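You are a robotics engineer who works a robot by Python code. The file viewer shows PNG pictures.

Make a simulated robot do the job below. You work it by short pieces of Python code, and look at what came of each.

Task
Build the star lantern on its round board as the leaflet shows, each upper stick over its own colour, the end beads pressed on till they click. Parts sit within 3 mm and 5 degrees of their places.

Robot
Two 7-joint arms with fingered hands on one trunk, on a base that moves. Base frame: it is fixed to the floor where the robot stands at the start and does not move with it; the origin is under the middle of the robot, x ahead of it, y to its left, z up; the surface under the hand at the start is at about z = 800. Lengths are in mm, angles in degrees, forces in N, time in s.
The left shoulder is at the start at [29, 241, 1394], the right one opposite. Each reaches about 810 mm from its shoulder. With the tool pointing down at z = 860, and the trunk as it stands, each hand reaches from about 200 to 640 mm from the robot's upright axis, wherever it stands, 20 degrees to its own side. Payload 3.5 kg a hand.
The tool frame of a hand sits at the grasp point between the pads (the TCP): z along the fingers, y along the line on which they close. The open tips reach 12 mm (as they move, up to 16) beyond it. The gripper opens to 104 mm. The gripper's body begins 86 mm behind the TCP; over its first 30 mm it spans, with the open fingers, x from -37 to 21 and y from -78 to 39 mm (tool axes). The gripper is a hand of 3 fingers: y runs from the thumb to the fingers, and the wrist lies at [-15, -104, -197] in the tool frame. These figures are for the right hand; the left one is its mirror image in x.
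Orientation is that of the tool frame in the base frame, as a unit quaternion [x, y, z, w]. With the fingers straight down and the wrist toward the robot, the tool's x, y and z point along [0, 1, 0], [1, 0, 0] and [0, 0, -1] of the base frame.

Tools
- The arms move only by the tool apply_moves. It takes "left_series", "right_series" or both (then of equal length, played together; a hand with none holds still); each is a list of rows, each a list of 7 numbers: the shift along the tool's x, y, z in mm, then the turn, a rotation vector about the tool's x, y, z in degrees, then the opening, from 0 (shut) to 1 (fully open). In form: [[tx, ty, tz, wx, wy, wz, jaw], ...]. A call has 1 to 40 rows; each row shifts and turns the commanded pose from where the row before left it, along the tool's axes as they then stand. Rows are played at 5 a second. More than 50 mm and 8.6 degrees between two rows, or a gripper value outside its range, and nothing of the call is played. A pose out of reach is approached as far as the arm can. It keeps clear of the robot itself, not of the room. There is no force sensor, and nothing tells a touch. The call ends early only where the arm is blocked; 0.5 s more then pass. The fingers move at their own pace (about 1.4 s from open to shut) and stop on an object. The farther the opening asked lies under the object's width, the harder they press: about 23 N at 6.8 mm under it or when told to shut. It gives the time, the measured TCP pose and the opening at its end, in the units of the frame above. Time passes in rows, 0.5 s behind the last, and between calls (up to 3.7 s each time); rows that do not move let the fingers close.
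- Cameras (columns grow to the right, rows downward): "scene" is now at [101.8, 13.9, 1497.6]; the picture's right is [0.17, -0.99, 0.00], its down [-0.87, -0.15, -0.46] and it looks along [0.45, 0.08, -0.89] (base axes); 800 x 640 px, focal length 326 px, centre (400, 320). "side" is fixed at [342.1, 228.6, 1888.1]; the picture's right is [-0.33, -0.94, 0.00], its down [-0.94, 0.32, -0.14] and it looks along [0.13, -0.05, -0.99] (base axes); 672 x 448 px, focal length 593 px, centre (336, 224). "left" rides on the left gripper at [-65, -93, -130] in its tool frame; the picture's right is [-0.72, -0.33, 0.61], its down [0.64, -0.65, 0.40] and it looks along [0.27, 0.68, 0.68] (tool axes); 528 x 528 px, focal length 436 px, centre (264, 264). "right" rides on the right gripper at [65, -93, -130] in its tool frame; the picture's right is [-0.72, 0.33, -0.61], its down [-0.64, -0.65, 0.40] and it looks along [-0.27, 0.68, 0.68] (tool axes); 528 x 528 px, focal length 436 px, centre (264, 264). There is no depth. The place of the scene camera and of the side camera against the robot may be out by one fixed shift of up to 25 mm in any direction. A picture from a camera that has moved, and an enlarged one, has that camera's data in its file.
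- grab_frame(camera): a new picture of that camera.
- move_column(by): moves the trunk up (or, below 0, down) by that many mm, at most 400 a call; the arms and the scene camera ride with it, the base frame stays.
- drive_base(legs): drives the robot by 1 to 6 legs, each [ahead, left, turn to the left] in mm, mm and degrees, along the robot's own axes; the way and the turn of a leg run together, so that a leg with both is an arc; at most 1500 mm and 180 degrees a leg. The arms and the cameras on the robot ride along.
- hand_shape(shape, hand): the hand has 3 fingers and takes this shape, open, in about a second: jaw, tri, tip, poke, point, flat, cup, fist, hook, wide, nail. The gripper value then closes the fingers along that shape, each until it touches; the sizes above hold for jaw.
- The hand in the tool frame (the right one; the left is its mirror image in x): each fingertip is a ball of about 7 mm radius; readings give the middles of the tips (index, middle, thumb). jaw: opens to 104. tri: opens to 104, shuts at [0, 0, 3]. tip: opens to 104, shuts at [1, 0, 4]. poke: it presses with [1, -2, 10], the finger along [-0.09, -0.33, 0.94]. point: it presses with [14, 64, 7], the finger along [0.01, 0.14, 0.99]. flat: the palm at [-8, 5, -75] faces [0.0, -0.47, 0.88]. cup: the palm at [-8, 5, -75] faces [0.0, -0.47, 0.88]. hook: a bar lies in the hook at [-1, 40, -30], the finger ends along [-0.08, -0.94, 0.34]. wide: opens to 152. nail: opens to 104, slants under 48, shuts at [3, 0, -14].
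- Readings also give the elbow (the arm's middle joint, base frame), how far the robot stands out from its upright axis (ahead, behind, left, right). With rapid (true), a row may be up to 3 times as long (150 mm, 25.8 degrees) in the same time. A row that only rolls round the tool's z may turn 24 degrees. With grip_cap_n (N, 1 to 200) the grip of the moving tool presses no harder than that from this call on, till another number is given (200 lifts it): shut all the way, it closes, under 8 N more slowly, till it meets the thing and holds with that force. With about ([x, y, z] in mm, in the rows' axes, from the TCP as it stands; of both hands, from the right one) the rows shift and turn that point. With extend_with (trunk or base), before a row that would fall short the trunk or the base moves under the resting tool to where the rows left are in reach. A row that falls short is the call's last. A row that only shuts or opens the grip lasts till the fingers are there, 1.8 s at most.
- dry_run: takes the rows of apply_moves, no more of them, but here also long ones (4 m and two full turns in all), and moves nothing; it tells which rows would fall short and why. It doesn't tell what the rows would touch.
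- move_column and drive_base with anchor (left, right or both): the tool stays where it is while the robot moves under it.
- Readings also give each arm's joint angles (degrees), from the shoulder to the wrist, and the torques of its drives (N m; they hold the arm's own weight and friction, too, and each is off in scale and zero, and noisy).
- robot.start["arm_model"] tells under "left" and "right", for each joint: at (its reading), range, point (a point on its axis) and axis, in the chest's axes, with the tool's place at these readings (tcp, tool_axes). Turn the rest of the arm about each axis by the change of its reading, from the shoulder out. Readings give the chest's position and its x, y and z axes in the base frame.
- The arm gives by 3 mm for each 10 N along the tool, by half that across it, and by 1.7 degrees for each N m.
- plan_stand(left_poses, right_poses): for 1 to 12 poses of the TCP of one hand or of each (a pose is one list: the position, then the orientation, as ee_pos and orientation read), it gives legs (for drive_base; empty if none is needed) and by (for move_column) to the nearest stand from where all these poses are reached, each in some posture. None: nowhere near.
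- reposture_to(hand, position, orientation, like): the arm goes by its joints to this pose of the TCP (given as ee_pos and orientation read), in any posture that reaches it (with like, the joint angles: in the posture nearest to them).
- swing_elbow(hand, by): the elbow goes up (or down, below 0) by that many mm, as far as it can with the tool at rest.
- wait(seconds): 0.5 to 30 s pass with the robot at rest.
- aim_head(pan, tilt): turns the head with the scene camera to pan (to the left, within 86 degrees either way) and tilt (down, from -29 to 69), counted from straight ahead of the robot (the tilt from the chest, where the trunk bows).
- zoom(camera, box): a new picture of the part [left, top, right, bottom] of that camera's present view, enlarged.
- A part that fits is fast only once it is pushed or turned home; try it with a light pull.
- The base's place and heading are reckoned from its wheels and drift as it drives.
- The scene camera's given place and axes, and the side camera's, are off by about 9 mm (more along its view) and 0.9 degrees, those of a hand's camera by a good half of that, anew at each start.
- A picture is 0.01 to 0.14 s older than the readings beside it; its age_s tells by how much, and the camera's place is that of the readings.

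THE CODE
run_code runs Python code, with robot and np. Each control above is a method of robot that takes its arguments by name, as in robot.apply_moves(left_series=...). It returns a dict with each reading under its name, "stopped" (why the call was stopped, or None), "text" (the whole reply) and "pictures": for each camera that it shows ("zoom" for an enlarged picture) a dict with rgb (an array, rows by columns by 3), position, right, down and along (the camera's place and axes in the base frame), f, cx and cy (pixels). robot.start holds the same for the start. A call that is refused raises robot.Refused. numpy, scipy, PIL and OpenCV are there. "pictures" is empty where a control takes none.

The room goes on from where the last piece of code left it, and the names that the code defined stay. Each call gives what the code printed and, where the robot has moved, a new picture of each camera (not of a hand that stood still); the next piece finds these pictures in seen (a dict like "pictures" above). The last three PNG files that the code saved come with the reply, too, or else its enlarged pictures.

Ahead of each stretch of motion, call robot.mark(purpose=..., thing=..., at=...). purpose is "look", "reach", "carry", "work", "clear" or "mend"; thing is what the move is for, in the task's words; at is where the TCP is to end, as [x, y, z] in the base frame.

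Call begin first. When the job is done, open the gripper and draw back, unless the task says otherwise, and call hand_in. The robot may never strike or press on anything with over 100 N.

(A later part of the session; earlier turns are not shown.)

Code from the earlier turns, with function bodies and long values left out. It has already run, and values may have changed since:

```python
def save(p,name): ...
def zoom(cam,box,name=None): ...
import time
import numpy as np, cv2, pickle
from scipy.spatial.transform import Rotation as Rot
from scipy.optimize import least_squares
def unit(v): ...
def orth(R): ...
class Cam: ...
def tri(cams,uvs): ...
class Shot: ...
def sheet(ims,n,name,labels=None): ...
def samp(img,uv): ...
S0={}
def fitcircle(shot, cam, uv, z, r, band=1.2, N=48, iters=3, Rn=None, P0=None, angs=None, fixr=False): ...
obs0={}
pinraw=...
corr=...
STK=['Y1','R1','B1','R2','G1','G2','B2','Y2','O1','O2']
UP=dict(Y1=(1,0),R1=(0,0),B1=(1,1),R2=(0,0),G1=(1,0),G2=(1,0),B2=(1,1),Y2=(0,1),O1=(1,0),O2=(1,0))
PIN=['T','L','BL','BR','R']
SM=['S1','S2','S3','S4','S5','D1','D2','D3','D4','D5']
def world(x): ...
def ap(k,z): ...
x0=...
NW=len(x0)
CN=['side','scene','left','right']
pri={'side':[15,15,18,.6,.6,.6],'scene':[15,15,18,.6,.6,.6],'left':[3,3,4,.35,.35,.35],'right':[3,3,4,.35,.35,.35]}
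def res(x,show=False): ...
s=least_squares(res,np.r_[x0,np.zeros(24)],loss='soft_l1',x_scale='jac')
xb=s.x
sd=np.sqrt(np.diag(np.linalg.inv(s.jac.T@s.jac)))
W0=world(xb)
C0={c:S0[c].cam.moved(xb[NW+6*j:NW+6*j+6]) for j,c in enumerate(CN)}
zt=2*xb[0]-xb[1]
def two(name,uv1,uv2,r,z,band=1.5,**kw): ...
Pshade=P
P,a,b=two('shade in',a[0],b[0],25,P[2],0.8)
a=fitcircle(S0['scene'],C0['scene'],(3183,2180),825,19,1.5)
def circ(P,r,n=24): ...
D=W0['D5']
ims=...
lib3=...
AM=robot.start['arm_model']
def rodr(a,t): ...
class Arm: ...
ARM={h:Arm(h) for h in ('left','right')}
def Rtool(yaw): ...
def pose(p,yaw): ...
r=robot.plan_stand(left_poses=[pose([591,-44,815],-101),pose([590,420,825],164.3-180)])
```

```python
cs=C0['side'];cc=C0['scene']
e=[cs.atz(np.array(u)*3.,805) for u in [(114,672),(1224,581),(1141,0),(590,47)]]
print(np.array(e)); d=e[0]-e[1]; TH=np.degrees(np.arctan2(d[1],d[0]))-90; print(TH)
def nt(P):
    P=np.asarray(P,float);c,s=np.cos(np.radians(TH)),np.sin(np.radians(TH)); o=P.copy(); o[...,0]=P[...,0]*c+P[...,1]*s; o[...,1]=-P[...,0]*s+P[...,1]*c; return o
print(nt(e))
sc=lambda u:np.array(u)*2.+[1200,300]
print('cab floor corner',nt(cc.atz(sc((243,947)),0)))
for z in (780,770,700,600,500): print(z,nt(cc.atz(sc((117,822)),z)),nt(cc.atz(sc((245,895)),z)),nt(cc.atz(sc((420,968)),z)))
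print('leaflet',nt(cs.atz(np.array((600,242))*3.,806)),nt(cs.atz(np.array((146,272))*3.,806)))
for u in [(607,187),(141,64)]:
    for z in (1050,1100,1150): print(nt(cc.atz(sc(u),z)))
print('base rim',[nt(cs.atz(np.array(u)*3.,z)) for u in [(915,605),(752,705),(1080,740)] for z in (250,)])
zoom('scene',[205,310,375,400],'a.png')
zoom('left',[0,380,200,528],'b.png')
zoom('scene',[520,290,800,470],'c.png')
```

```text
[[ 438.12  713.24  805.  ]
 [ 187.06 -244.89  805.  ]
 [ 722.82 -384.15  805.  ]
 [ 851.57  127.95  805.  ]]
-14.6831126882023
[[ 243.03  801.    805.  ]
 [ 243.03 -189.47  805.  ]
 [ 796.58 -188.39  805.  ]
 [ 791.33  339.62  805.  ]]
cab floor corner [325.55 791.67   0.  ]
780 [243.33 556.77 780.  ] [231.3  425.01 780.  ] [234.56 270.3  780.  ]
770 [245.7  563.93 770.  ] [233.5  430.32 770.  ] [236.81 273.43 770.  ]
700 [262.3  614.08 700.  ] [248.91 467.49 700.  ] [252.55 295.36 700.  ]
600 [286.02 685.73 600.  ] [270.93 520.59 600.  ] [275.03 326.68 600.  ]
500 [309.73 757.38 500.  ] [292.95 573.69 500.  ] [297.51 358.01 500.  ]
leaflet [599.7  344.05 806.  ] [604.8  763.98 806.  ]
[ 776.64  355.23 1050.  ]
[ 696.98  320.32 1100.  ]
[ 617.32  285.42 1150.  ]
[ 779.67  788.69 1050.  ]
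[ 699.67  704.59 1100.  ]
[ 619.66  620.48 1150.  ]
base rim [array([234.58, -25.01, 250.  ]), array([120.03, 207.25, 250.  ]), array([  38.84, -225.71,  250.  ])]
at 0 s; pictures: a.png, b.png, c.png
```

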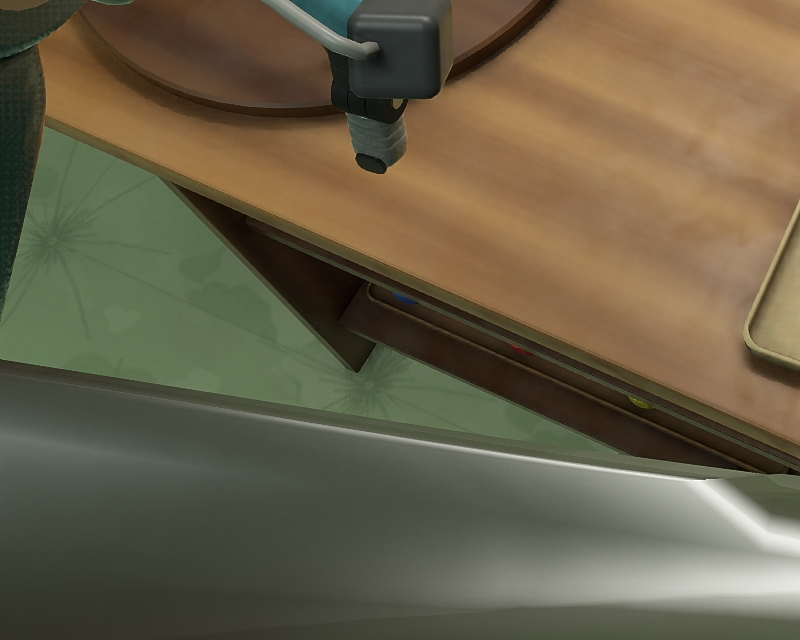

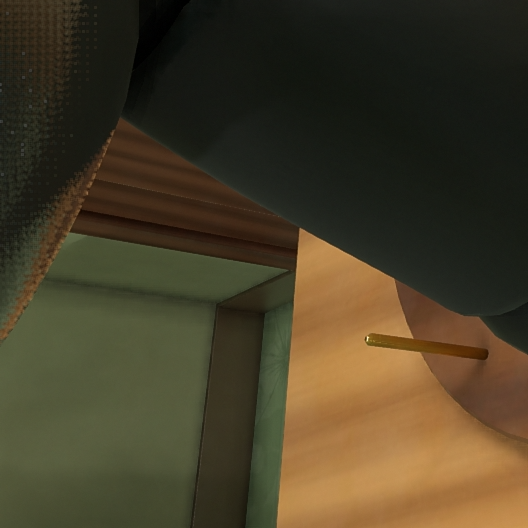

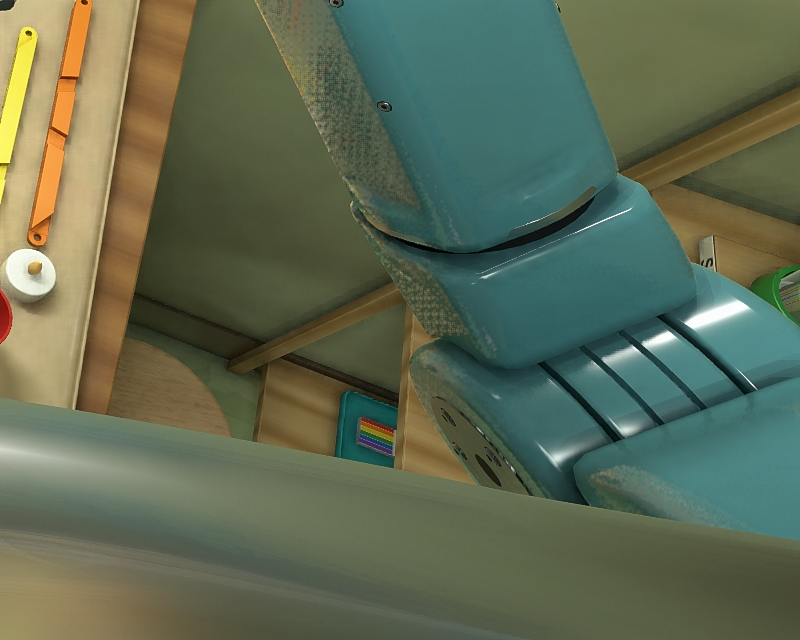

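```python
lib4=r'''
def Ry(t):
    c,s=np.cos(t),np.sin(t);z=0*c;o=z+1; return np.stack([np.stack([c,z,s],-1),np.stack([z,o,z],-1),np.stack([-s,z,c],-1)],-2)
def Rz(t):
    c,s=np.cos(t),np.sin(t);z=0*c;o=z+1; return np.stack([np.stack([c,-s,z],-1),np.stack([s,c,z],-1),np.stack([z,z,o],-1)],-2)
_p0,_R0,_pts0,_=ARM['left'].fk(np.zeros(7))
_S=_pts0[1];_E=_pts0[3]-_S;_F=_pts0[5]-_pts0[3];_wt=_R0.T@(_pts0[5]-_p0)
_E[1]=0;_F[1]=0
_q4=np.radians(np.linspace(12,150,277)); _d4=np.linalg.norm(_E+Ry(-_q4)@_F,axis=1)
SW=np.radians(np.arange(-180,180,4.))
def ikL(p,R,sw=SW):
    # left arm, chest axes; returns q (2n,7), elbow (2n,3), wrist
    W=p+R@_wt; v=W-_S; d=np.linalg.norm(v)
    if d>_d4[0] or d<_d4[-1]: return None
    q4=np.interp(-d,-_d4,_q4); w0=_E+Ry(np.array(-q4))@_F
    a0=unit(w0); b0=unit(_E-a0*(_E@a0)); B0=np.stack([a0,b0,np.cross(a0,b0)],1)
    a=v/d; dn=unit(np.array([0,0,-1.])+a*a[2]); sd=np.cross(a,dn)
    b=np.cos(sw)[:,None]*dn+np.sin(sw)[:,None]*sd
    B=np.stack([np.broadcast_to(a,b.shape),b,np.cross(a,b)],2); Rs=B@B0.T
    # Rs=Ry(-q1)Rx(q2)Rz(q3)
    q2=np.arcsin(-Rs[:,1,2]); q1=-np.arctan2(Rs[:,0,2],Rs[:,2,2]); q3=np.arctan2(Rs[:,1,0],Rs[:,1,1])
    Rw=np.swapaxes(Rs@Ry(np.array(-q4)),1,2)@(R@_R0.T)
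    be=np.arccos(np.clip(Rw[:,2,2],-1,1)); q5=np.arctan2(Rw[:,1,2],Rw[:,0,2]); q7=np.arctan2(Rw[:,2,1],-Rw[:,2,0])
    wr=lambda x:(x+np.pi)%(2*np.pi)-np.pi
    qa=np.stack([q1,q2,q3,q4+0*q1,q5,-be,q7],1); qb=np.stack([q1,q2,q3,q4+0*q1,wr(q5+np.pi),be,wr(q7+np.pi)],1)
    E=_S+Rs@_E
    return np.degrees(np.r_[qa,qb]),np.r_[E,E],W
RNG=ARM['left'].rng
def margin(p,R,stand,full=False,branch=0):
    x,y,h,z=stand; Rc=Rz(np.radians(np.array(h,float)))@Ry(np.array(0.0258)); pc=np.array([x,y,z])+Rz(np.radians(np.array(h,float)))@[11.6,-2.7,0]
    o=ikL(Rc.T@(np.array(p)-pc),Rc.T@R)
    if o is None:
        return -10-(np.linalg.norm(Rc.T@(np.array(p)+R@_wt-pc)-_S)-_d4[0]) if not full else None
    q,E,W=o
    lo=RNG[:,0].copy(); lo[3]=15
    m=np.minimum(q-lo,RNG[:,1]-q).min(1)
    Ew=E@Rc.T+pc
    m=np.minimum(m,(Ew[:,2]-900)/3)
    for f in (0,.5,1):
        P=E*(1-f)+W*f; m=np.minimum(m,(np.hypot(P[:,0]/ (130+60),P[:,1]/(150+60))-1)*70)
    if branch==0: m[len(SW):]=-99
    i=m.argmax()
    return (m[i],q[i],Ew[i]) if full else m[i]
'''
open('lib4.py','w').write(lib4); exec(lib4)
A=ARM['left']; q,E,W=ikL(A.tcp,A.R); i=np.abs(q-A.at).sum(1).argmin(); print(q[i],E[i],_wt,_d4[[0,20,40,60]])
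BA=xb[7]; BC=np.array([xb[5],xb[6]]); 
INN={'R':BA-108,'O':BA+36,'Y':BA+180,'G':BA-36,'B':BA+108}
u2=lambda a:np.array([np.cos(np.radians(a)),np.sin(np.radians(a))])
wrap=lambda a:(a+180)%360-180
st=xb[11:41].reshape(-1,3); SIDE=dict(Y1=-90,R1=90,B1=-90,R2=-90,G1=-90,G2=-90,B2=-90,Y2=90,O1=-90,O2=-90)
def stickposes(s,flip,off):
    cx,cy,a=st[STK.index(s)]; inn=a+SIDE[s]; yaw=wrap(inn+180*flip)
    d=wrap(INN[s[0]]-inn)
    p=np.array([cx,cy])+off*u2(a); P=BC-38.5*u2(INN[s[0]])+off*u2(a+d)
    return p,yaw,P,wrap(yaw+d)
def evalstand(stand,verbose=False):
    out={}
    for s in STK:
        for lay,offs,zz in (('lo',(0,-55,55),826),('up',(-58,58),871)):
            best=(-999,)
            for flip in (0,1):
                for off in offs:
                    p,yaw,P,Y=stickposes(s,flip,off)
                    m1=margin([*p,815],Rtool(yaw),stand)
                    if m1<best[0]: continue
                    m2=min(margin([*P,zz],Rtool(Y),stand),margin([*P,905],Rtool(Y),stand))
                    if min(m1,m2)>best[0]: best=(min(m1,m2),flip,off,round(yaw),round(Y),round(m1),round(m2))
            out[s,lay]=best
    sc_={}
    for c in 'ROYGB':
        sc_[c]=max(min(out[c+'1','lo'][0],out[c+'2','up'][0]),min(out[c+'2','lo'][0],out[c+'1','up'][0]))
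    for k,P in (('D5',W0['D5']),('D4',W0['D4']),('S5',W0['S5']),('shade',Pshade),('candle',[369,-210,820]),('T',W0['pTt']),('L',W0['pLt']),('BR',W0['pBRt'])):
        sc_[k]=max(margin(P,Rtool(y),stand) for y in range(-90,91,20))
    if verbose:
        for k,v in out.items(): print(k,v)
    return sc_
def mkstand(n,t,h,z):
    p=n*u2(TH)+t*u2(TH+90); return (p[0],p[1],h,z)
t=time.time(); resl=[]
for n in (0,40):
  for t0 in (-50,0,50,100,150):
    for h in (-15,-30,-45,-60):
      for z in (1150,1200,1250):
        sc_=evalstand(mkstand(n,t0,h,z)); resl.append((min(sc_.values()),n,t0,h,z,{k:round(v) for k,v in sc_.items()}))
resl.sort(key=lambda a:-a[0])
for r_ in resl[:15]: print(r_)
print(time.time()-t)
```

```text
[ -5.86  14.44  -4.84 142.94   6.87 -97.12  14.49] [  18.6   313.37 -294.1 ] [  15.02 -104.42 -197.28] [582.87 580.35 573.42 562.14]
(np.float64(22.86942893413812), 0, 0, -45, 1200, {'R': 26, 'O': 23, 'Y': 28, 'G': 23, 'B': 42, 'D5': 32, 'D4': 25, 'S5': 406, 'shade': 24, 'candle': 30, 'T': 49, 'L': 50, 'BR': 25})
(np.float64(21.817967927568247), 40, -50, -30, 1150, {'R': 22, 'O': 35, 'Y': 24, 'G': 23, 'B': 34, 'D5': 38, 'D4': 25, 'S5': 445, 'shade': 22, 'candle': 26, 'T': 47, 'L': 54, 'BR': 24})
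(np.float64(19.463561041752442), 40, -50, -30, 1200, {'R': 25, 'O': 19, 'Y': 28, 'G': 23, 'B': 35, 'D5': 29, 'D4': 24, 'S5': 400, 'shade': 22, 'candle': 30, 'T': 53, 'L': 53, 'BR': 28})
(np.float64(19.401876624191623), 0, 50, -45, 1150, {'R': 21, 'O': 20, 'Y': 27, 'G': 28, 'B': 36, 'D5': 26, 'D4': 26, 'S5': 450, 'shade': 20, 'candle': 32, 'T': 44, 'L': 52, 'BR': 19})
(np.float64(18.90833669579189), 0, 0, -45, 1150, {'R': 22, 'O': 31, 'Y': 25, 'G': 24, 'B': 42, 'D5': 40, 'D4': 25, 'S5': 453, 'shade': 23, 'candle': 25, 'T': 50, 'L': 52, 'BR': 19})
(np.float64(18.709632373854532), 0, -50, -45, 1150, {'R': 22, 'O': 43, 'Y': 24, 'G': 22, 'B': 46, 'D5': 50, 'D4': 389, 'S5': 450, 'shade': 374, 'candle': 19, 'T': 55, 'L': 46, 'BR': 29})
(np.float64(17.69467747603045), 0, 0, -60, 1200, {'R': 19, 'O': 38, 'Y': 30, 'G': 18, 'B': 35, 'D5': 58, 'D4': 27, 'S5': 412, 'shade': 26, 'candle': 20, 'T': 48, 'L': 46, 'BR': 23})
(np.float64(17.332928527182162), 0, -50, -60, 1150, {'R': 21, 'O': 34, 'Y': 25, 'G': 17, 'B': 34, 'D5': 63, 'D4': 426, 'S5': 456, 'shade': 429, 'candle': 22, 'T': 53, 'L': 39, 'BR': 27})
(np.float64(17.30431323716077), 0, -50, -45, 1200, {'R': 26, 'O': 17, 'Y': 29, 'G': 22, 'B': 47, 'D5': 43, 'D4': 26, 'S5': 404, 'shade': 24, 'candle': 24, 'T': 55, 'L': 45, 'BR': 27})
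(np.float64(16.883045767652987), 0, 50, -60, 1200, {'R': 18, 'O': 29, 'Y': 33, 'G': 17, 'B': 38, 'D5': 50, 'D4': 28, 'S5': 413, 'shade': 25, 'candle': 24, 'T': 47, 'L': 49, 'BR': 19})
(np.float64(16.7848177368067), 40, -50, -45, 1200, {'R': 17, 'O': 40, 'Y': 30, 'G': 17, 'B': 42, 'D5': 58, 'D4': 366, 'S5': 412, 'shade': 367, 'candle': 20, 'T': 53, 'L': 45, 'BR': 25})
(np.float64(16.238755984266938), 0, 100, -60, 1200, {'R': 16, 'O': 18, 'Y': 34, 'G': 20, 'B': 34, 'D5': 38, 'D4': 27, 'S5': 412, 'shade': 24, 'candle': 32, 'T': 48, 'L': 49, 'BR': 17})
(np.float64(16.026804154948977), 40, 100, -60, 1200, {'R': 17, 'O': 16, 'Y': 31, 'G': 16, 'B': 26, 'D5': 53, 'D4': 29, 'S5': 412, 'shade': 26, 'candle': 27, 'T': 41, 'L': 45, 'BR': 378})
(np.float64(16.014110480363428), 40, 50, -45, 1200, {'R': 16, 'O': 20, 'Y': 33, 'G': 24, 'B': 33, 'D5': 38, 'D4': 27, 'S5': 412, 'shade': 22, 'candle': 32, 'T': 39, 'L': 48, 'BR': 20})
(np.float64(16.01395109479199), 40, 0, -45, 1200, {'R': 16, 'O': 30, 'Y': 32, 'G': 25, 'B': 39, 'D5': 50, 'D4': 27, 'S5': 413, 'shade': 26, 'candle': 24, 'T': 46, 'L': 48, 'BR': 24})
17.79734230041504
at 0 s; pictures: none, as the robot has not moved
```

```python
lib4=lib4.replace("return -10-(np.linalg","return -10-abs(np.linalg"); open('lib4.py','w').write(lib4); exec(lib4)
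zoom('side',[520,0,672,224],'a.png')
zoom('side',[520,200,672,448],'b.png')
zoom('scene',[560,200,800,480],'c.png')
print('post foot',nt(cc.atz(np.array([520+230*.35,290+368*.35-22])*6,0)))
for z in (0,400,800,1200): print(z,nt(cs.atz(np.array([1255,472])*3.,z)),nt(cs.atz(np.array([1330,498])*3.,z)),nt(cs.atz(np.array([1344,140])*3.,z)))
def evalsmall(stand):
    o={}
    for k in SM: o[k]=max(margin(W0[k],Rtool(y),stand) for y in range(-120,121,15))
    for k in PIN: o[k]=max(margin(W0['p'+k+'t']+[0,0,30],Rtool(y),stand) for y in range(-90,121,15))
    return o
resl=[]
for n in (0,20,40):
  for t0 in (-75,-50,-25,0,25,50):
    for h in (-25,-30,-35,-40,-45):
      for z in (1180,1210,1240):
        sd_=mkstand(n,t0,h,z); sc_=evalstand(sd_); 
        if min(sc_.values())>12: sc_.update(evalsmall(sd_))
        resl.append((round(min(sc_.values()),1),n,t0,h,z,{k:round(v) for k,v in sc_.items() if v<30}))
resl.sort(key=lambda a:-a[0])
for r_ in resl[:25]: print(r_)
```

```text
post foot [ 793.13 -634.76    0.  ]
0 [ 394.98 -637.38   -0.  ] [ 344.29 -749.96    0.  ] [ 929.57 -863.71    0.  ]
400 [ 366.69 -435.63  400.  ] [ 326.84 -524.14  400.  ] [ 787.01 -613.58  400.  ]
800 [ 338.41 -233.87  800.  ] [ 309.39 -298.32  800.  ] [ 644.44 -363.44  800.  ]
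1200 [ 310.12  -32.12 1200.  ] [ 291.94  -72.5  1200.  ] [ 501.88 -113.3  1200.  ]
(np.float64(15.0), 20, 50, -45, 1240, {'R': 30, 'O': 24, 'G': 27, 'D5': 15, 'S5': 17, 'shade': 22, 'BR': 23, 'S1': 27, 'S2': 28, 'S3': 28, 'S4': 27, 'D1': 25})
(np.float64(13.8), 0, -50, -45, 1240, {'O': 14, 'G': 22, 'S5': 18, 'shade': 25, 'S4': 21, 'D1': 25})
(np.float64(13.3), 0, -50, -40, 1240, {'O': 13, 'G': 23, 'D5': 21, 'S5': 19, 'shade': 23, 'S4': 25, 'D1': 29})
(np.float64(13.1), 40, -75, -30, 1240, {'O': 13, 'G': 27, 'D5': 25, 'D4': 29, 'S5': 19, 'shade': 24, 'S4': 24, 'D1': 29})
(np.float64(11.8), 40, -75, -35, 1240, {'R': 27, 'O': 16, 'G': 24, 'D4': 25, 'S5': 12, 'shade': 25, 'candle': 29})
(np.float64(11.6), 40, -75, -45, 1240, {'R': 20, 'O': 16, 'Y': 28, 'G': 20, 'D4': 25, 'S5': 12, 'shade': 27, 'candle': 21})
(np.float64(11.5), 20, -75, -45, 1240, {'R': 24, 'O': 12, 'Y': 29, 'G': 22, 'D4': 26, 'S5': 13, 'shade': 26, 'candle': 24})
(np.float64(11.4), 40, -75, -40, 1240, {'R': 23, 'O': 17, 'Y': 28, 'G': 22, 'D4': 25, 'S5': 11, 'shade': 25, 'candle': 25})
(np.float64(11.3), 20, -50, -35, 1240, {'R': 21, 'O': 17, 'G': 26, 'D5': 20, 'D4': 24, 'S5': 11, 'shade': 23})
(np.float64(11.2), 40, 0, -35, 1240, {'R': 22, 'O': 23, 'G': 27, 'D5': 16, 'D4': 25, 'S5': 11, 'shade': 19, 'BR': 29})
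(np.float64(11.1), 0, -25, -40, 1240, {'R': 18, 'O': 18, 'G': 24, 'D5': 11, 'D4': 26, 'S5': 11, 'shade': 21, 'BR': 30})
(np.float64(10.6), 40, 25, -40, 1240, {'R': 23, 'O': 26, 'D5': 23, 'D4': 25, 'S5': 11, 'shade': 21, 'BR': 25})
(np.float64(10.4), 20, 0, -40, 1240, {'R': 24, 'O': 22, 'G': 23, 'D5': 19, 'D4': 25, 'S5': 10, 'shade': 23, 'BR': 28})
(np.float64(10.3), 20, -50, -40, 1240, {'R': 27, 'O': 17, 'Y': 29, 'G': 22, 'D4': 25, 'S5': 10, 'shade': 26})
(np.float64(10.3), 40, -50, -30, 1240, {'R': 20, 'O': 18, 'G': 26, 'D5': 17, 'D4': 24, 'S5': 10, 'shade': 21})
(np.float64(10.3), 40, 50, -45, 1240, {'R': 19, 'O': 23, 'G': 24, 'D5': 29, 'D4': 26, 'S5': 10, 'shade': 22, 'BR': 23})
(np.float64(10.2), 40, -75, -25, 1210, {'R': 20, 'O': 12, 'Y': 30, 'G': 28, 'D5': 17, 'D4': 23, 'S5': 10, 'shade': 21})
(np.float64(10.0), 20, -75, -35, 1240, {'R': 26, 'O': 10, 'G': 26, 'D5': 27, 'D4': 24, 'S5': 14, 'shade': 24})
(np.float64(10.0), 20, -50, -45, 1240, {'R': 23, 'O': 17, 'Y': 28, 'G': 21, 'D4': 27, 'S5': 10, 'shade': 25, 'candle': 27})
(np.float64(9.7), 0, 0, -45, 1240, {'R': 25, 'O': 21, 'Y': 28, 'G': 23, 'D5': 22, 'D4': 26, 'S5': 10, 'shade': 23, 'BR': 27})
(np.float64(9.7), 20, -75, -35, 1210, {'R': 27, 'O': 13, 'G': 26, 'D4': 25, 'S5': 10, 'shade': 24, 'candle': 28, 'BR': 29})
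(np.float64(9.7), 40, 50, -40, 1240, {'R': 21, 'O': 22, 'G': 26, 'B': 29, 'D5': 10, 'D4': 24, 'S5': 14, 'shade': 19, 'BR': 25})
(np.float64(9.6), 20, 25, -45, 1240, {'R': 23, 'O': 24, 'G': 26, 'D5': 26, 'D4': 26, 'S5': 10, 'shade': 24, 'BR': 26})
(np.float64(9.6), 40, 25, -35, 1210, {'R': 24, 'O': 23, 'B': 29, 'D5': 15, 'D4': 23, 'S5': 10, 'shade': 16, 'BR': 23})
(np.float64(9.5), 0, -75, -40, 1240, {'R': 27, 'O': 9, 'G': 27, 'D5': 28, 'D4': 24, 'S5': 16, 'shade': 24, 'L': 28})
at 0 s; pictures: a.png, b.png, c.png
```

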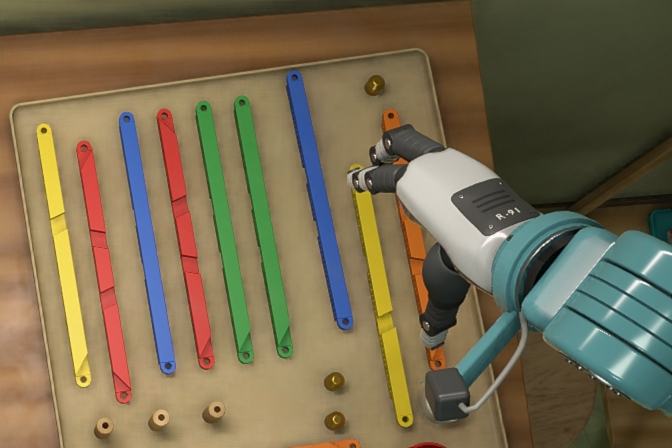

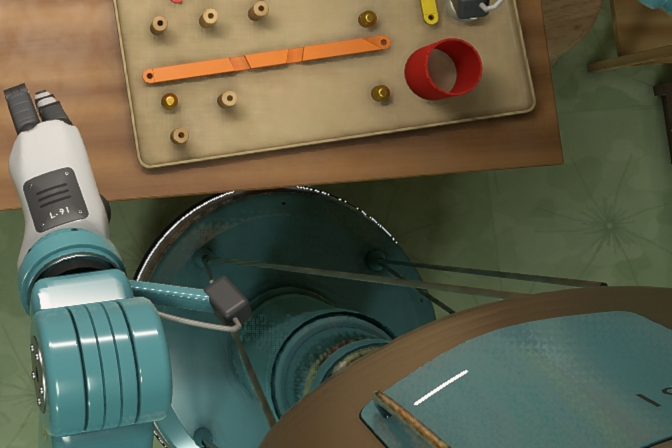

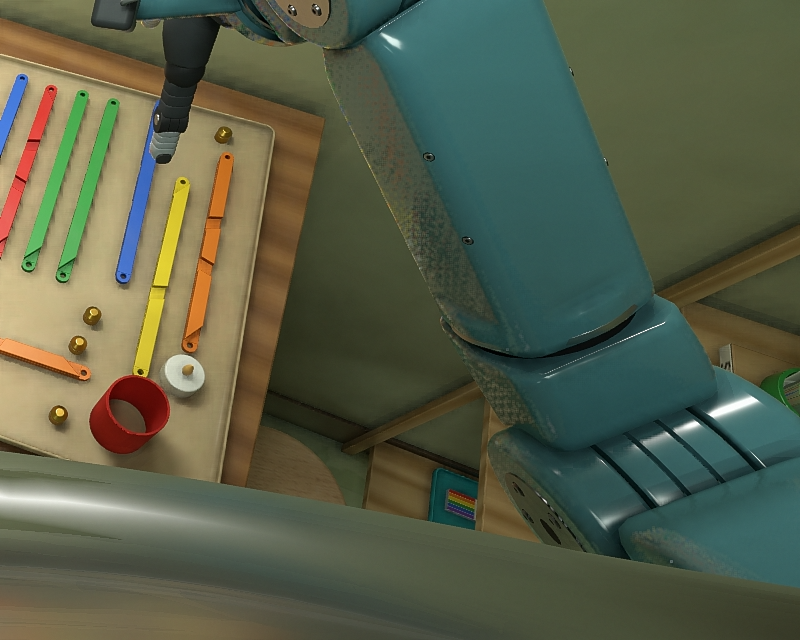

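```python
def tpose(r,h='left'):
    return np.array(r[h+'_ee_pos'],float),Rot.from_quat(r[h+'_orientation']).as_matrix()
def sphere_outline(cam,P,r,n=16):
    d=unit(P-cam.pos); a=unit(np.cross(d,[0.3,0.2,1])); b=np.cross(d,a); t=np.linspace(0,2*np.pi,n,endpoint=False)
    return cam.proj(P+r*(np.cos(t)[:,None]*a+np.sin(t)[:,None]*b))
ims=[]
for h in ('left','right'):
    p,R=tpose(robot.start,h); T=p+np.array(robot.start[h+'_fingertips'])@R.T
    for c,hh,k in ((h,280,0.8),('scene',112,2),('side',112,2)):
        for P in (T[:2],T[2:]):
            ims.append(S0[c].crop(C0[c].proj(P.mean(0)),hh,k,np.concatenate([sphere_outline(C0[c],q,7) for q in P])))
sheet(ims,4,'a.png')
r=robot.dry_run(left_series=[[0,150,100,0,0,60,0.3]]); print(r['text']); print(r.keys())
r=robot.dry_run(left_series=[[0,450,250,0,0,60,0.3]]); print(r['text'])
```

```text
every row is in reach
left fingertips at the last pose, as now bent (base frame): [[512.0, 178.0, 969.0], [527.0, 186.0, 968.0], [458.0, 283.0, 970.0]]
dict_keys(['stopped', 'text', 'every row is in reach', 'left fingertips at the last pose, as now bent (base frame)', 'pictures'])
left hand would fall short: row 1 (row 1: the arm is stretched; short by 201.0 mm and 24.0 degrees; no clear posture reaches the last pose from here; it does with the base 200.0 mm ahead and 0.0 to the left and the trunk moved by -300.0; with extend_with the robot looks for a place from which the rows are in reach)
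left fingertips at the last pose, as now bent (base frame): [[812.0, 178.0, 819.0], [827.0, 186.0, 818.0], [758.0, 283.0, 820.0]]
at 0 s; pictures: scene, side, a.png
```

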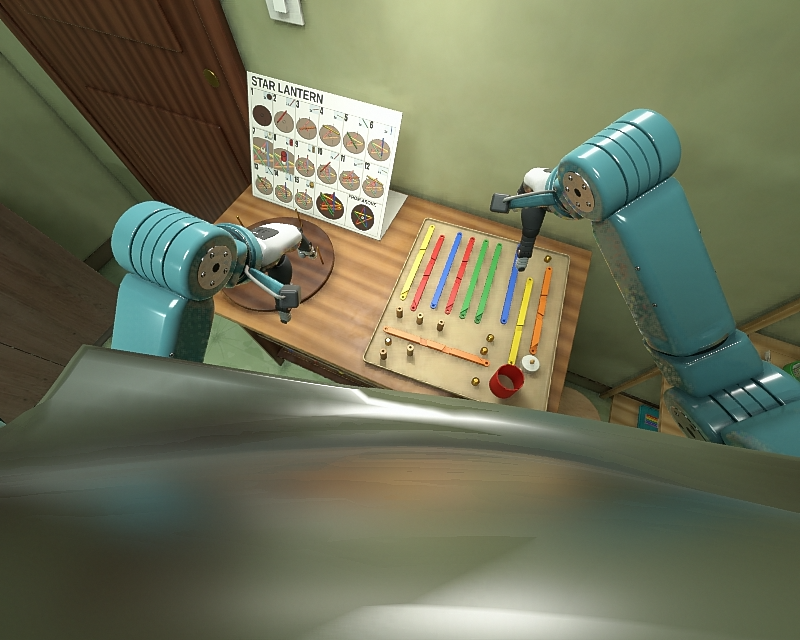

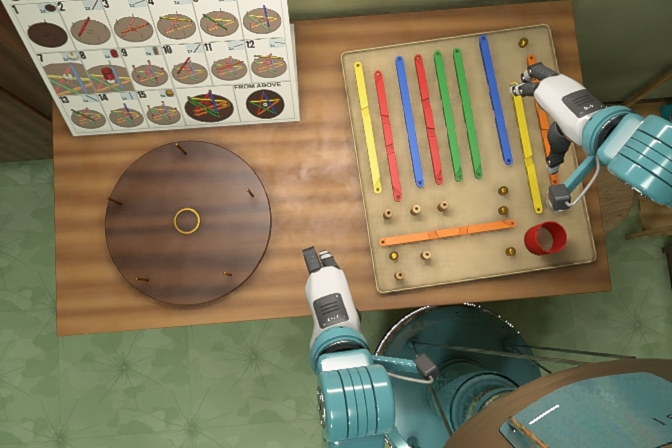

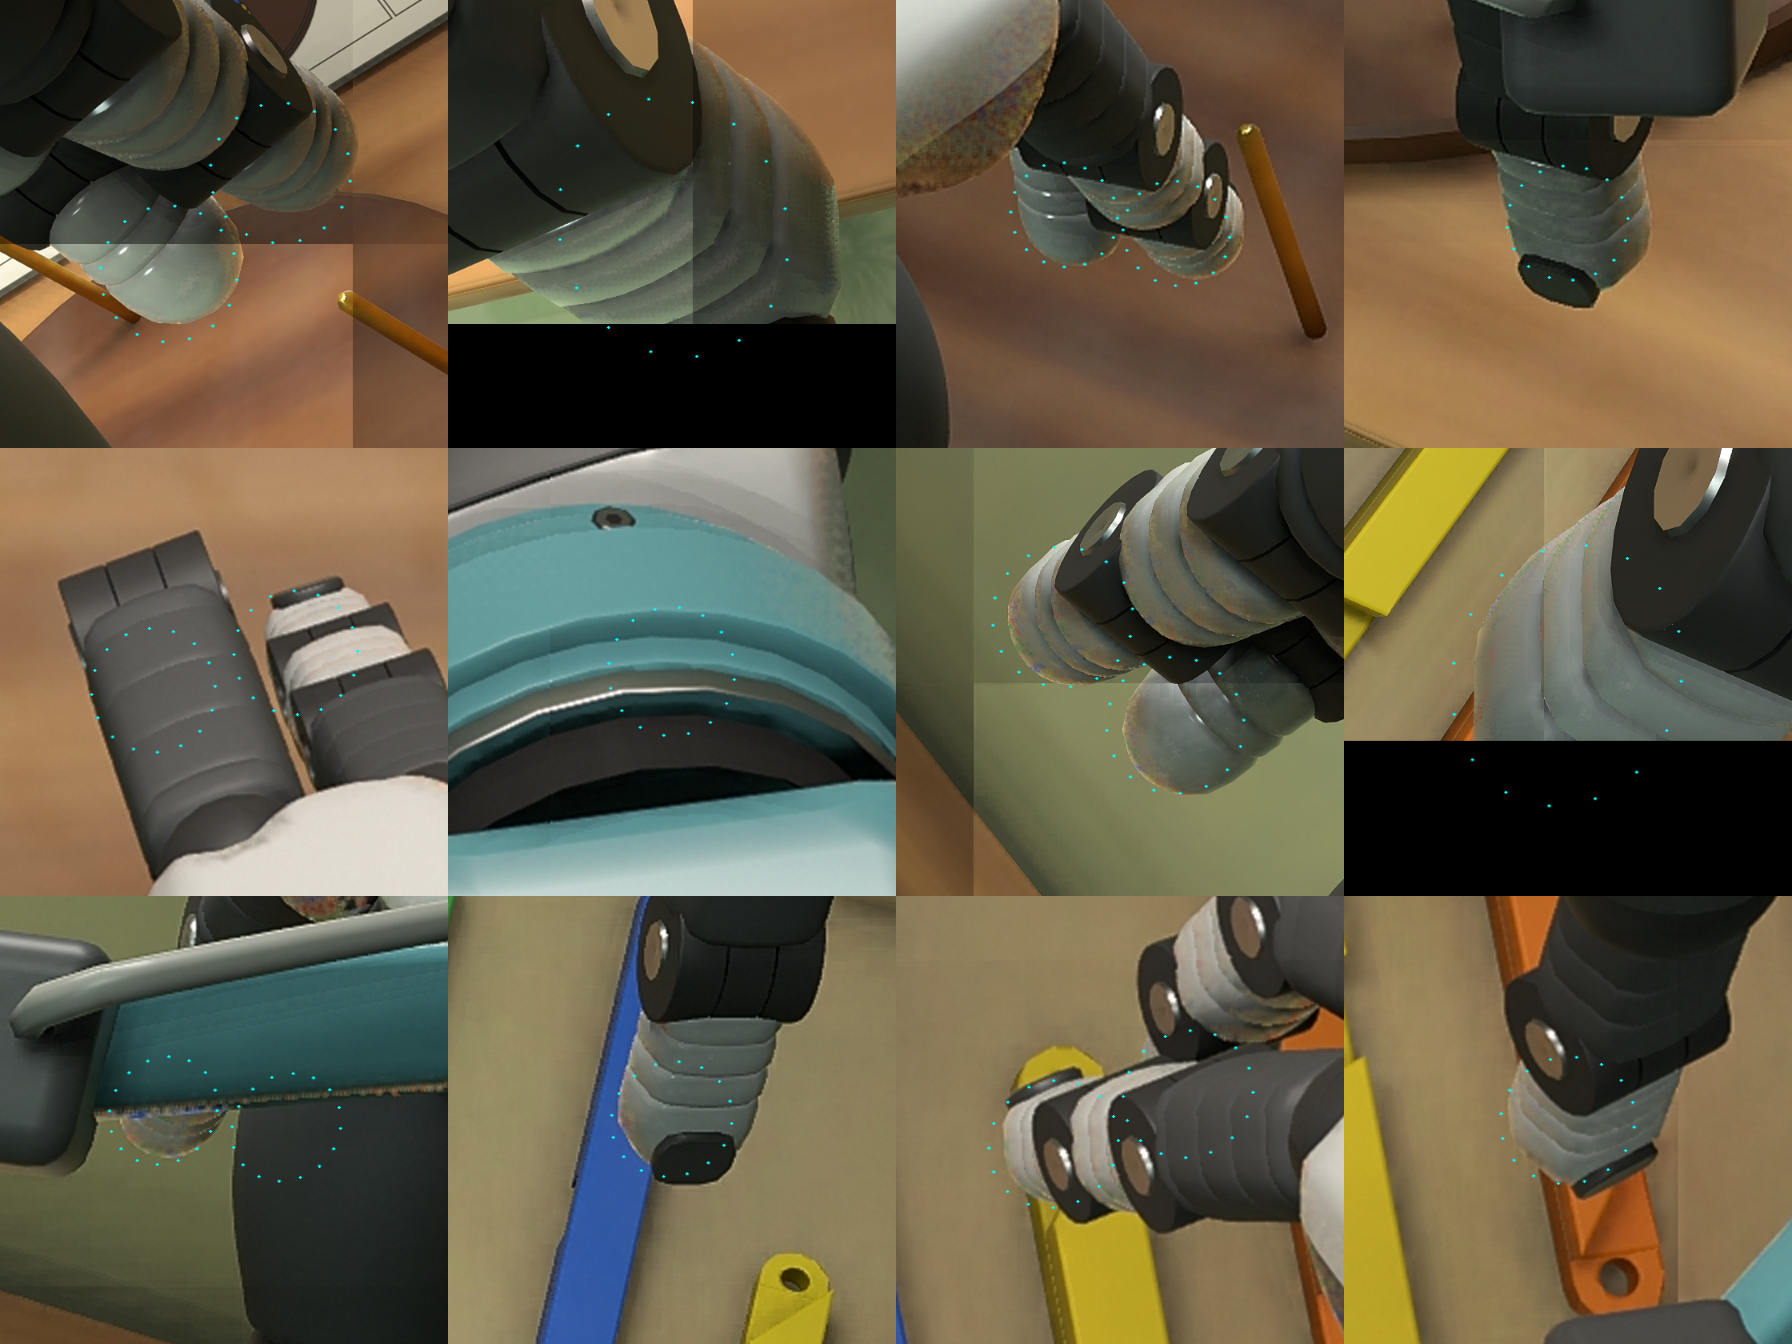

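```python
def plan_list(stand,verbose=True):
    out={}
    for s,flip,off in [('R1',1,-60),('R2',1,-60),('R2',1,60),('R2',0,-60),('O1',0,-60),('O2',0,-60),('O2',0,60),('Y1',1,-60),('Y1',1,60),('Y2',1,-60),('G1',0,-62),('G2',0,-62),('B1',0,-62),('B2',0,-62)]:
        p,yaw,P,Y=stickposes(s,flip,off)
        o=[margin([*p,818],Rtool(yaw),stand,True),margin([*P,829],Rtool(Y),stand,True),margin([*P,905],Rtool(Y),stand,True)]
        out[s,flip,off]=min(-9 if a is None else a[0] for a in o)
        if verbose:
            print(s,flip,off,p.round(),round(yaw),P.round(),round(Y))
            for a in o: print('     ',None if a is None else (round(a[0]),a[1].round(),a[2].round()))
    return out
for cand in [(20,0,-40,1220),(30,0,-40,1210),(40,0,-35,1210),(40,-30,-35,1210),(40,0,-40,1210),(30,20,-45,1210),(40,-50,-30,1200),(20,0,-45,1220)]:
    sd_=mkstand(*cand); o=plan_list(sd_,False); print(cand,{k[0]+str(k[1])+('+' if k[2]>0 else '-'):round(v) for k,v in o.items()}); print('    ',{k:round(v) for k,v in evalsmall(sd_).items()})
o=plan_list(mkstand(30,0,-40,1210))
```

```text
(20, 0, -40, 1220) {'R11-': 40, 'R21-': 4, 'R21+': 26, 'R20-': -9, 'O10-': 20, 'O20-': 11, 'O20+': 0, 'Y11-': 9, 'Y11+': 26, 'Y21-': 33, 'G10-': 22, 'G20-': 22, 'B10-': 37, 'B20-': 37}
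     {'S1': 30, 'S2': 28, 'S3': 28, 'S4': 23, 'S5': 13, 'D1': 22, 'D2': 40, 'D3': 32, 'D4': 32, 'D5': 26, 'T': 46, 'L': 53, 'BL': 46, 'BR': 26, 'R': 32}
(30, 0, -40, 1210) {'R11-': 40, 'R21-': 2, 'R21+': 23, 'R20-': -9, 'O10-': 18, 'O20-': 8, 'O20+': -3, 'Y11-': 9, 'Y11+': 23, 'Y21-': 31, 'G10-': 20, 'G20-': 20, 'B10-': 36, 'B20-': 36}
     {'S1': 26, 'S2': 25, 'S3': 25, 'S4': 20, 'S5': 10, 'D1': 19, 'D2': 36, 'D3': 29, 'D4': 32, 'D5': 34, 'T': 45, 'L': 52, 'BL': 47, 'BR': 24, 'R': 30}
(40, 0, -35, 1210) {'R11-': 36, 'R21-': 2, 'R21+': 25, 'R20-': -9, 'O10-': 17, 'O20-': 11, 'O20+': -2, 'Y11-': 7, 'Y11+': 25, 'Y21-': 32, 'G10-': 22, 'G20-': 22, 'B10-': 33, 'B20-': 33}
     {'S1': 27, 'S2': 26, 'S3': 26, 'S4': 23, 'S5': 12, 'D1': 21, 'D2': 39, 'D3': 31, 'D4': 31, 'D5': 26, 'T': 44, 'L': 52, 'BL': 46, 'BR': 24, 'R': 32}
(40, -30, -35, 1210) {'R11-': 40, 'R21-': 3, 'R21+': 25, 'R20-': -9, 'O10-': 22, 'O20-': 7, 'O20+': -3, 'Y11-': 8, 'Y11+': 26, 'Y21-': 33, 'G10-': 22, 'G20-': 22, 'B10-': 37, 'B20-': 37}
     {'S1': 30, 'S2': 27, 'S3': 26, 'S4': 20, 'S5': 10, 'D1': 19, 'D2': 37, 'D3': 29, 'D4': 31, 'D5': 35, 'T': 45, 'L': 55, 'BL': 48, 'BR': 25, 'R': 33}
(40, 0, -40, 1210) {'R11-': 39, 'R21-': 2, 'R21+': 20, 'R20-': -9, 'O10-': 16, 'O20-': 8, 'O20+': -4, 'Y11-': 7, 'Y11+': 22, 'Y21-': 30, 'G10-': 20, 'G20-': 20, 'B10-': 36, 'B20-': 36}
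     {'S1': 24, 'S2': 25, 'S3': 26, 'S4': 18, 'S5': 9, 'D1': 17, 'D2': 34, 'D3': 28, 'D4': 31, 'D5': 38, 'T': 45, 'L': 52, 'BL': 45, 'BR': 23, 'R': 29}
(30, 20, -45, 1210) {'R11-': 37, 'R21-': 3, 'R21+': 19, 'R20-': -9, 'O10-': 14, 'O20-': 8, 'O20+': -4, 'Y11-': 8, 'Y11+': 20, 'Y21-': 29, 'G10-': 19, 'G20-': 19, 'B10-': 38, 'B20-': 38}
     {'S1': 25, 'S2': 26, 'S3': 27, 'S4': 18, 'S5': 8, 'D1': 16, 'D2': 34, 'D3': 29, 'D4': 32, 'D5': 40, 'T': 46, 'L': 50, 'BL': 42, 'BR': 23, 'R': 30}
(40, -50, -30, 1200) {'R11-': 41, 'R21-': 5, 'R21+': 25, 'R20-': -9, 'O10-': 26, 'O20-': 6, 'O20+': -2, 'Y11-': 11, 'Y11+': 28, 'Y21-': 35, 'G10-': 23, 'G20-': 23, 'B10-': 35, 'B20-': 35}
     {'S1': 33, 'S2': 31, 'S3': 30, 'S4': 21, 'S5': 12, 'D1': 21, 'D2': 39, 'D3': 31, 'D4': 29, 'D5': 29, 'T': 50, 'L': 55, 'BL': 51, 'BR': 27, 'R': 36}
(20, 0, -45, 1220) {'R11-': 41, 'R21-': 5, 'R21+': 21, 'R20-': -9, 'O10-': 20, 'O20-': 8, 'O20+': -2, 'Y11-': 10, 'Y11+': 24, 'Y21-': 30, 'G10-': 20, 'G20-': 20, 'B10-': 41, 'B20-': 41}
     {'S1': 27, 'S2': 25, 'S3': 27, 'S4': 19, 'S5': 10, 'D1': 18, 'D2': 35, 'D3': 29, 'D4': 32, 'D5': 38, 'T': 49, 'L': 49, 'BL': 43, 'BR': 24, 'R': 33}
R1 1 -60 [528.  49.] -101 [625. 430.] 56
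      (41, array([ -8.,  53.,   4., 103.,  84., -70., -58.]), array([ 360.,  341., 1027.]))
      (40, array([ 62.,  17., 107.,  93., -46., -50., -26.]), array([ 464.,   89., 1065.]))
      (43, array([ 78.,  20., 104., 101., -56., -51., -34.]), array([ 492.,   81., 1140.]))
R2 1 -60 [533. -33.] 79 [526. 496.] 56
      (2, array([  26.,  -21.,   17.,   89.,  -65., -111.,   90.]), array([252., -12., 960.]))
      (35, array([ 47.,  22., 112., 103., -28., -66., -38.]), array([ 436.,  139., 1013.]))
      (33, array([ 135.,   48.,  108.,  111.,  -33.,  -27., -115.]), array([ 467.,  252., 1328.]))
R2 1 60 [650. -56.] 79 [625. 430.] 56
      (23, array([  82.,   25., -118.,   51.,   83.,  -91.,  149.]), array([ 485.,   53., 1148.]))
      (40, array([ 62.,  17., 107.,  93., -46., -50., -26.]), array([ 464.,   89., 1065.]))
      (43, array([ 78.,  20., 104., 101., -56., -51., -34.]), array([ 492.,   81., 1140.]))
R2 0 -60 [533. -33.] -101 [526. 496.] -124
      (45, array([ 14.,  56., -24.,  99.,  82., -61., -47.]), array([ 412.,  298., 1040.]))
      None
      None
O1 0 -60 [ 461. -231.] -101 [539. 361.] 20
      (54, array([ 55.,  38., -75.,  90.,  71., -46., -15.]), array([ 472.,  143., 1065.]))
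      (26, array([ 68.,  15., 120., 118., -21., -78., -88.]), array([ 466.,   67., 1081.]))
      (18, array([ 143.,   43.,  114.,  126.,  -34.,  -43., -150.]), array([ 454.,  238., 1363.]))
O2 0 -60 [370. -61.] -11 [539. 361.] 20
      (8, array([  -2.,   26.,  -44.,  136.,  -21., -105.,   70.]), array([282., 239., 929.]))
      (26, array([ 68.,  15., 120., 118., -21., -78., -88.]), array([ 466.,   67., 1081.]))
      (18, array([ 143.,   43.,  114.,  126.,  -34.,  -43., -150.]), array([ 454.,  238., 1363.]))
O2 0 60 [393.  56.] -11 [497. 474.] 20
      (-3, array([-36., -17.,   9., 147., -14., -70.,   9.]), array([ 36., 188., 961.]))
      (32, array([ 126.,   65.,  114.,  106.,  -46.,  -54., -140.]), array([ 460.,  312., 1260.]))
      (31, array([ 135.,   54.,   99.,  113.,  -55.,  -57., -131.]), array([ 462.,  280., 1312.]))
Y1 1 -60 [554.  79.] 79 [607. 478.] -16
      (9, array([  20.,  -14.,   27.,  102.,  -61., -106.,   75.]), array([256.,  31., 937.]))
      (38, array([-27.,  39.,  72.,  69.,  64., -70., -46.]), array([ 271.,  378., 1015.]))
      (40, array([ 130.,   62.,  106.,   77.,  -84.,  -62., -123.]), array([ 459.,  308., 1276.]))
Y1 1 60 [672.  56.] 79 [575. 363.] -16
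      (23, array([  81.,   45., -113.,   68.,   73.,  -90.,  149.]), array([ 504.,  158., 1156.]))
      (31, array([-34.,  27.,  62., 101.,  57., -67., -21.]), array([204., 365., 992.]))
      (35, array([ 105.,   38.,  112.,  109.,  -59.,  -80., -131.]), array([ 506.,  170., 1251.]))
Y2 1 -60 [ 423. -182.] -101 [575. 363.] -16
      (38, array([ 37.,  42., -56., 106.,  59., -56., -12.]), array([ 441.,  196., 1022.]))
      (31, array([-34.,  27.,  62., 101.,  57., -67., -21.]), array([204., 365., 992.]))
      (35, array([ 105.,   38.,  112.,  109.,  -59.,  -80., -131.]), array([ 506.,  170., 1251.]))
G1 0 -62 [524. -68.] -101 [482. 423.] -52
      (45, array([ 22.,  54., -33.,  99.,  79., -59., -42.]), array([ 425.,  276., 1040.]))
      (26, array([-38.,  26.,  77.,  87.,  81., -89., -74.]), array([ 185.,  378., 1006.]))
      (20, array([-43.,  29.,  84.,  94.,  86., -95., -65.]), array([ 184.,  398., 1031.]))
G2 0 -62 [ 517. -104.] -101 [482. 423.] -52
      (47, array([ 30.,  51., -42.,  97.,  77., -57., -37.]), array([ 438.,  250., 1040.]))
      (26, array([-38.,  26.,  77.,  87.,  81., -89., -74.]), array([ 185.,  378., 1006.]))
      (20, array([-43.,  29.,  84.,  94.,  86., -95., -65.]), array([ 184.,  398., 1031.]))
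B1 0 -62 [538.   3.] -101 [618. 395.] 92
      (44, array([  5.,  57., -14., 100.,  84., -63., -53.]), array([ 396.,  319., 1040.]))
      (36, array([ 71.,  13., 108.,  87., -93., -44.,  38.]), array([ 472.,   57., 1102.]))
      (38, array([  90.,   15.,  109.,   94., -109.,  -38.,   35.]), array([ 491.,   52., 1193.]))
B2 0 -62 [ 523. -163.] -100 [618. 395.] 92
      (55, array([ 49.,  47., -64.,  89.,  81., -49., -31.]), array([ 470.,  199., 1067.]))
      (36, array([ 71.,  13., 108.,  87., -93., -44.,  38.]), array([ 472.,   57., 1102.]))
      (38, array([  90.,   15.,  109.,   94., -109.,  -38.,   35.]), array([ 491.,   52., 1193.]))
at 0 s; pictures: none, as the robot has not moved
```

```python
resl=[]
for n in (0,20,40):
  for t0 in (-50,0,50,100):
    for h in (-20,-30,-40,-50):
      for z in (1260,1290,1320,1350):
        sd_=mkstand(n,t0,h,z); o=plan_list(sd_,False)
        g=lambda s:max(v for k,v in o.items() if k[0]==s)
        sc_={s:g(s) for s in STK}
        if min(sc_.values())>10: sc_.update(evalsmall(sd_))
        d5=sc_.pop('D5',-99)
        resl.append((round(min(sc_.values()),1),n,t0,h,z,round(d5),{k:round(v) for k,v in sc_.items() if v<30}))
resl.sort(key=lambda a:-a[0])
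for r_ in resl[:25]: print(r_)
```

```text
(np.float64(18.9), 0, 0, -50, 1290, 19, {'Y1': 29, 'R2': 19, 'G1': 24, 'G2': 24, 'O2': 20, 'S4': 29, 'S5': 21, 'D1': 30, 'BR': 30})
(np.float64(18.9), 20, -50, -50, 1320, 33, {'R2': 27, 'G1': 19, 'G2': 19, 'O2': 21, 'S4': 28, 'S5': 23})
(np.float64(18.8), 0, 50, -40, 1350, -85, {'Y1': 19, 'R2': 20, 'B2': 24, 'O1': 23, 'O2': 29})
(np.float64(18.6), 40, 0, -50, 1350, 18, {'Y1': 30, 'R2': 19, 'G1': 27, 'G2': 27, 'O1': 29, 'O2': 23, 'S5': 28, 'BR': 29})
(np.float64(18.4), 40, 0, -30, 1350, -70, {'Y1': 19, 'R2': 18, 'O2': 25})
(np.float64(18.3), 20, 0, -20, 1260, -83, {'Y1': 18, 'R2': 20, 'B2': 29, 'O1': 25, 'O2': 20, 'S5': 27})
(np.float64(18.1), 40, 0, -20, 1320, -91, {'Y1': 21, 'R2': 19, 'B2': 18, 'O1': 20, 'O2': 26})
(np.float64(18.0), 20, 0, -50, 1320, 19, {'Y1': 29, 'R2': 20, 'G1': 26, 'G2': 26, 'O1': 30, 'O2': 18, 'S5': 24})
(np.float64(17.9), 20, 50, -50, 1290, 12, {'Y1': 24, 'R2': 18, 'G1': 25, 'G2': 25, 'O1': 20, 'O2': 18, 'S5': 22, 'D1': 30, 'BR': 23})
(np.float64(17.8), 20, 0, -50, 1290, 31, {'Y1': 26, 'R2': 24, 'G1': 24, 'G2': 24, 'O1': 28, 'O2': 18, 'S4': 26, 'S5': 18, 'D1': 27, 'BR': 27})
(np.float64(17.7), 0, 0, -30, 1290, -73, {'Y1': 18, 'R2': 18, 'O2': 27, 'S5': 28})
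(np.float64(17.7), 40, 0, -20, 1290, -78, {'Y1': 18, 'R2': 18, 'O1': 25, 'O2': 21, 'S5': 28})
(np.float64(17.6), 20, 0, -30, 1320, -70, {'Y1': 18, 'R2': 18, 'O2': 25})
(np.float64(17.3), 0, 0, -30, 1320, -86, {'Y1': 17, 'R2': 22, 'B2': 21, 'O1': 26, 'O2': 27})
(np.float64(17.2), 40, -50, -50, 1320, 41, {'Y1': 30, 'R2': 25, 'G1': 22, 'G2': 22, 'O2': 17, 'S4': 25, 'S5': 21, 'D1': 28})
(np.float64(16.8), 20, 0, -20, 1290, -95, {'Y1': 21, 'R2': 20, 'B2': 17, 'O1': 21, 'O2': 24})
(np.float64(16.8), 40, 0, -50, 1320, 31, {'Y1': 26, 'R2': 23, 'G1': 25, 'G2': 25, 'O1': 27, 'O2': 17, 'S4': 29, 'S5': 22, 'D1': 30, 'BR': 28})
(np.float64(16.5), 0, 50, -30, 1290, -95, {'Y1': 17, 'R2': 18, 'B2': 22, 'O1': 20, 'O2': 26, 'S5': 29})
(np.float64(16.5), 20, 50, -40, 1350, -70, {'Y1': 18, 'R2': 16, 'O1': 29, 'O2': 22, 'BR': 29})
(np.float64(16.2), 0, 50, -50, 1350, -50, {'Y1': 19, 'R2': 16, 'G1': 30, 'G2': 30, 'O1': 30, 'O2': 27, 'BR': 26})
(np.float64(16.2), 20, 50, -30, 1320, -93, {'Y1': 16, 'B1': 30, 'R2': 17, 'B2': 22, 'O1': 19, 'O2': 23})
(np.float64(16.0), 0, 100, -50, 1350, -72, {'Y1': 17, 'R2': 16, 'O1': 25, 'O2': 25, 'BR': 25})
(np.float64(16.0), 20, 0, -50, 1350, -15, {'Y1': 29, 'R2': 16, 'G1': 28, 'G2': 28, 'O2': 25})
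(np.float64(16.0), 40, -50, -40, 1320, 18, {'R2': 16, 'G1': 27, 'G2': 27, 'O2': 19, 'S5': 28})
(np.float64(16.0), 40, -50, -40, 1350, -16, {'Y1': 23, 'R2': 16, 'G1': 21, 'G2': 21, 'O2': 25})
at 0 s; pictures: none, as the robot has not moved
```

```python
LOG=[]
def rec(r,tag=''):
    d={k:v for k,v in r.items() if k not in('pictures','text')}; d['tag']=tag
    d['cams']={c:(np.array(p['position']),np.array([p['right'],p['down'],p['along']]).T) for c,p in r.get('pictures',{}).items()}
    LOG.append(d); 
    print(tag,'t',r['time'],'stop',r['stopped'],'pos',r['left_ee_pos'],'q',r['left_orientation'],'w',r['left_width'],'\n   J',r['left_joint angles'],'elbow',r['left_elbow'],'chest',r['chest position'],'\n   tips',r['left_fingertips'],'tq',r['left_joint torques'])
    return r
rec(robot.start,'start')
robot.mark(purpose="reach",thing="red stick",at=[420,-80,975])
r=rec(robot.drive_base(legs=[[24,1,-45]]),'drive'); print(r['text'])
```

```text
start t 0.0 stop None pos [338.1, 232.1, 1070.5] q [0.707, 0.707, -0.001, 0.0] w 103.4 
   J [-5.7, 15.9, -5.5, 142.9, 7.4, -96.9, 16.0] elbow [21.8, 320.5, 1102.5] chest [8.2, -0.5, 1395.1] 
   tips [[-5.8, 58.0, 2.9], [10.8, 59.4, 3.9], [0.1, -58.5, 1.7]] tq [2.94, 1.53, 1.38, 4.09, -0.12, 0.89, 0.01]
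drive t 2.5 stop None pos [425.7, -80.3, 1072.1] q [0.922, 0.386, 0.0, 0.0] w 103.4 
   J [-5.7, 15.9, -5.5, 142.9, 7.4, -97.0, 16.0] elbow [259.2, 203.2, 1100.7] chest [29.0, -14.1, 1395.5] 
   tips [[-5.8, 58.0, 2.9], [10.8, 59.4, 3.9], [0.1, -58.5, 1.7]] tq [2.55, 1.62, 1.45, 4.09, -0.05, 1.02, 0.01]
time: 2.5
left_ee_pos: [425.7, -80.3, 1072.1]
left_orientation: [0.922, 0.386, 0.0, 0.0]
left_width: 103.4
left_shape: jaw
left_fingertips: [[-5.8, 58.0, 2.9], [10.8, 59.4, 3.9], [0.1, -58.5, 1.7]]
left_joint angles: [-5.7, 15.9, -5.5, 142.9, 7.4, -97.0, 16.0]
left_joint torques: [2.55, 1.62, 1.45, 4.09, -0.05, 1.02, 0.01]
left_elbow: [259.2, 203.2, 1100.7]
right_ee_pos: [282.3, -402.2, 1101.9]
right_orientation: [0.922, 0.387, 0.0, 0.0]
right_width: 103.4
right_shape: jaw
right_fingertips: [[5.6, 58.5, 3.3], [-11.4, 59.2, 4.4], [-0.8, -59.4, 2.8]]
right_joint angles: [33.0, 14.0, -38.5, 114.1, 7.5, -100.9, 41.5]
right_joint torques: [9.77, -1.21, 2.89, 4.55, -0.4, 0.41, 0.01]
right_elbow: [-38.6, -360.2, 1152.2]
trunk travel left (down, up): [-489.0, 265.0]
robot x, y, heading: [26.4, -9.4, -44.6]
stands out: [538.0, 240.0, 378.0, 362.0]
chest position: [29.0, -14.1, 1395.5]
chest axes: [[0.7123, -0.7014, -0.0258], [0.7016, 0.7125, -0.0002], [0.0185, -0.018, 0.9997]]
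head pan, tilt: [9.9, 62.6]
at 3 s; pictures: scene, right, left, side
```

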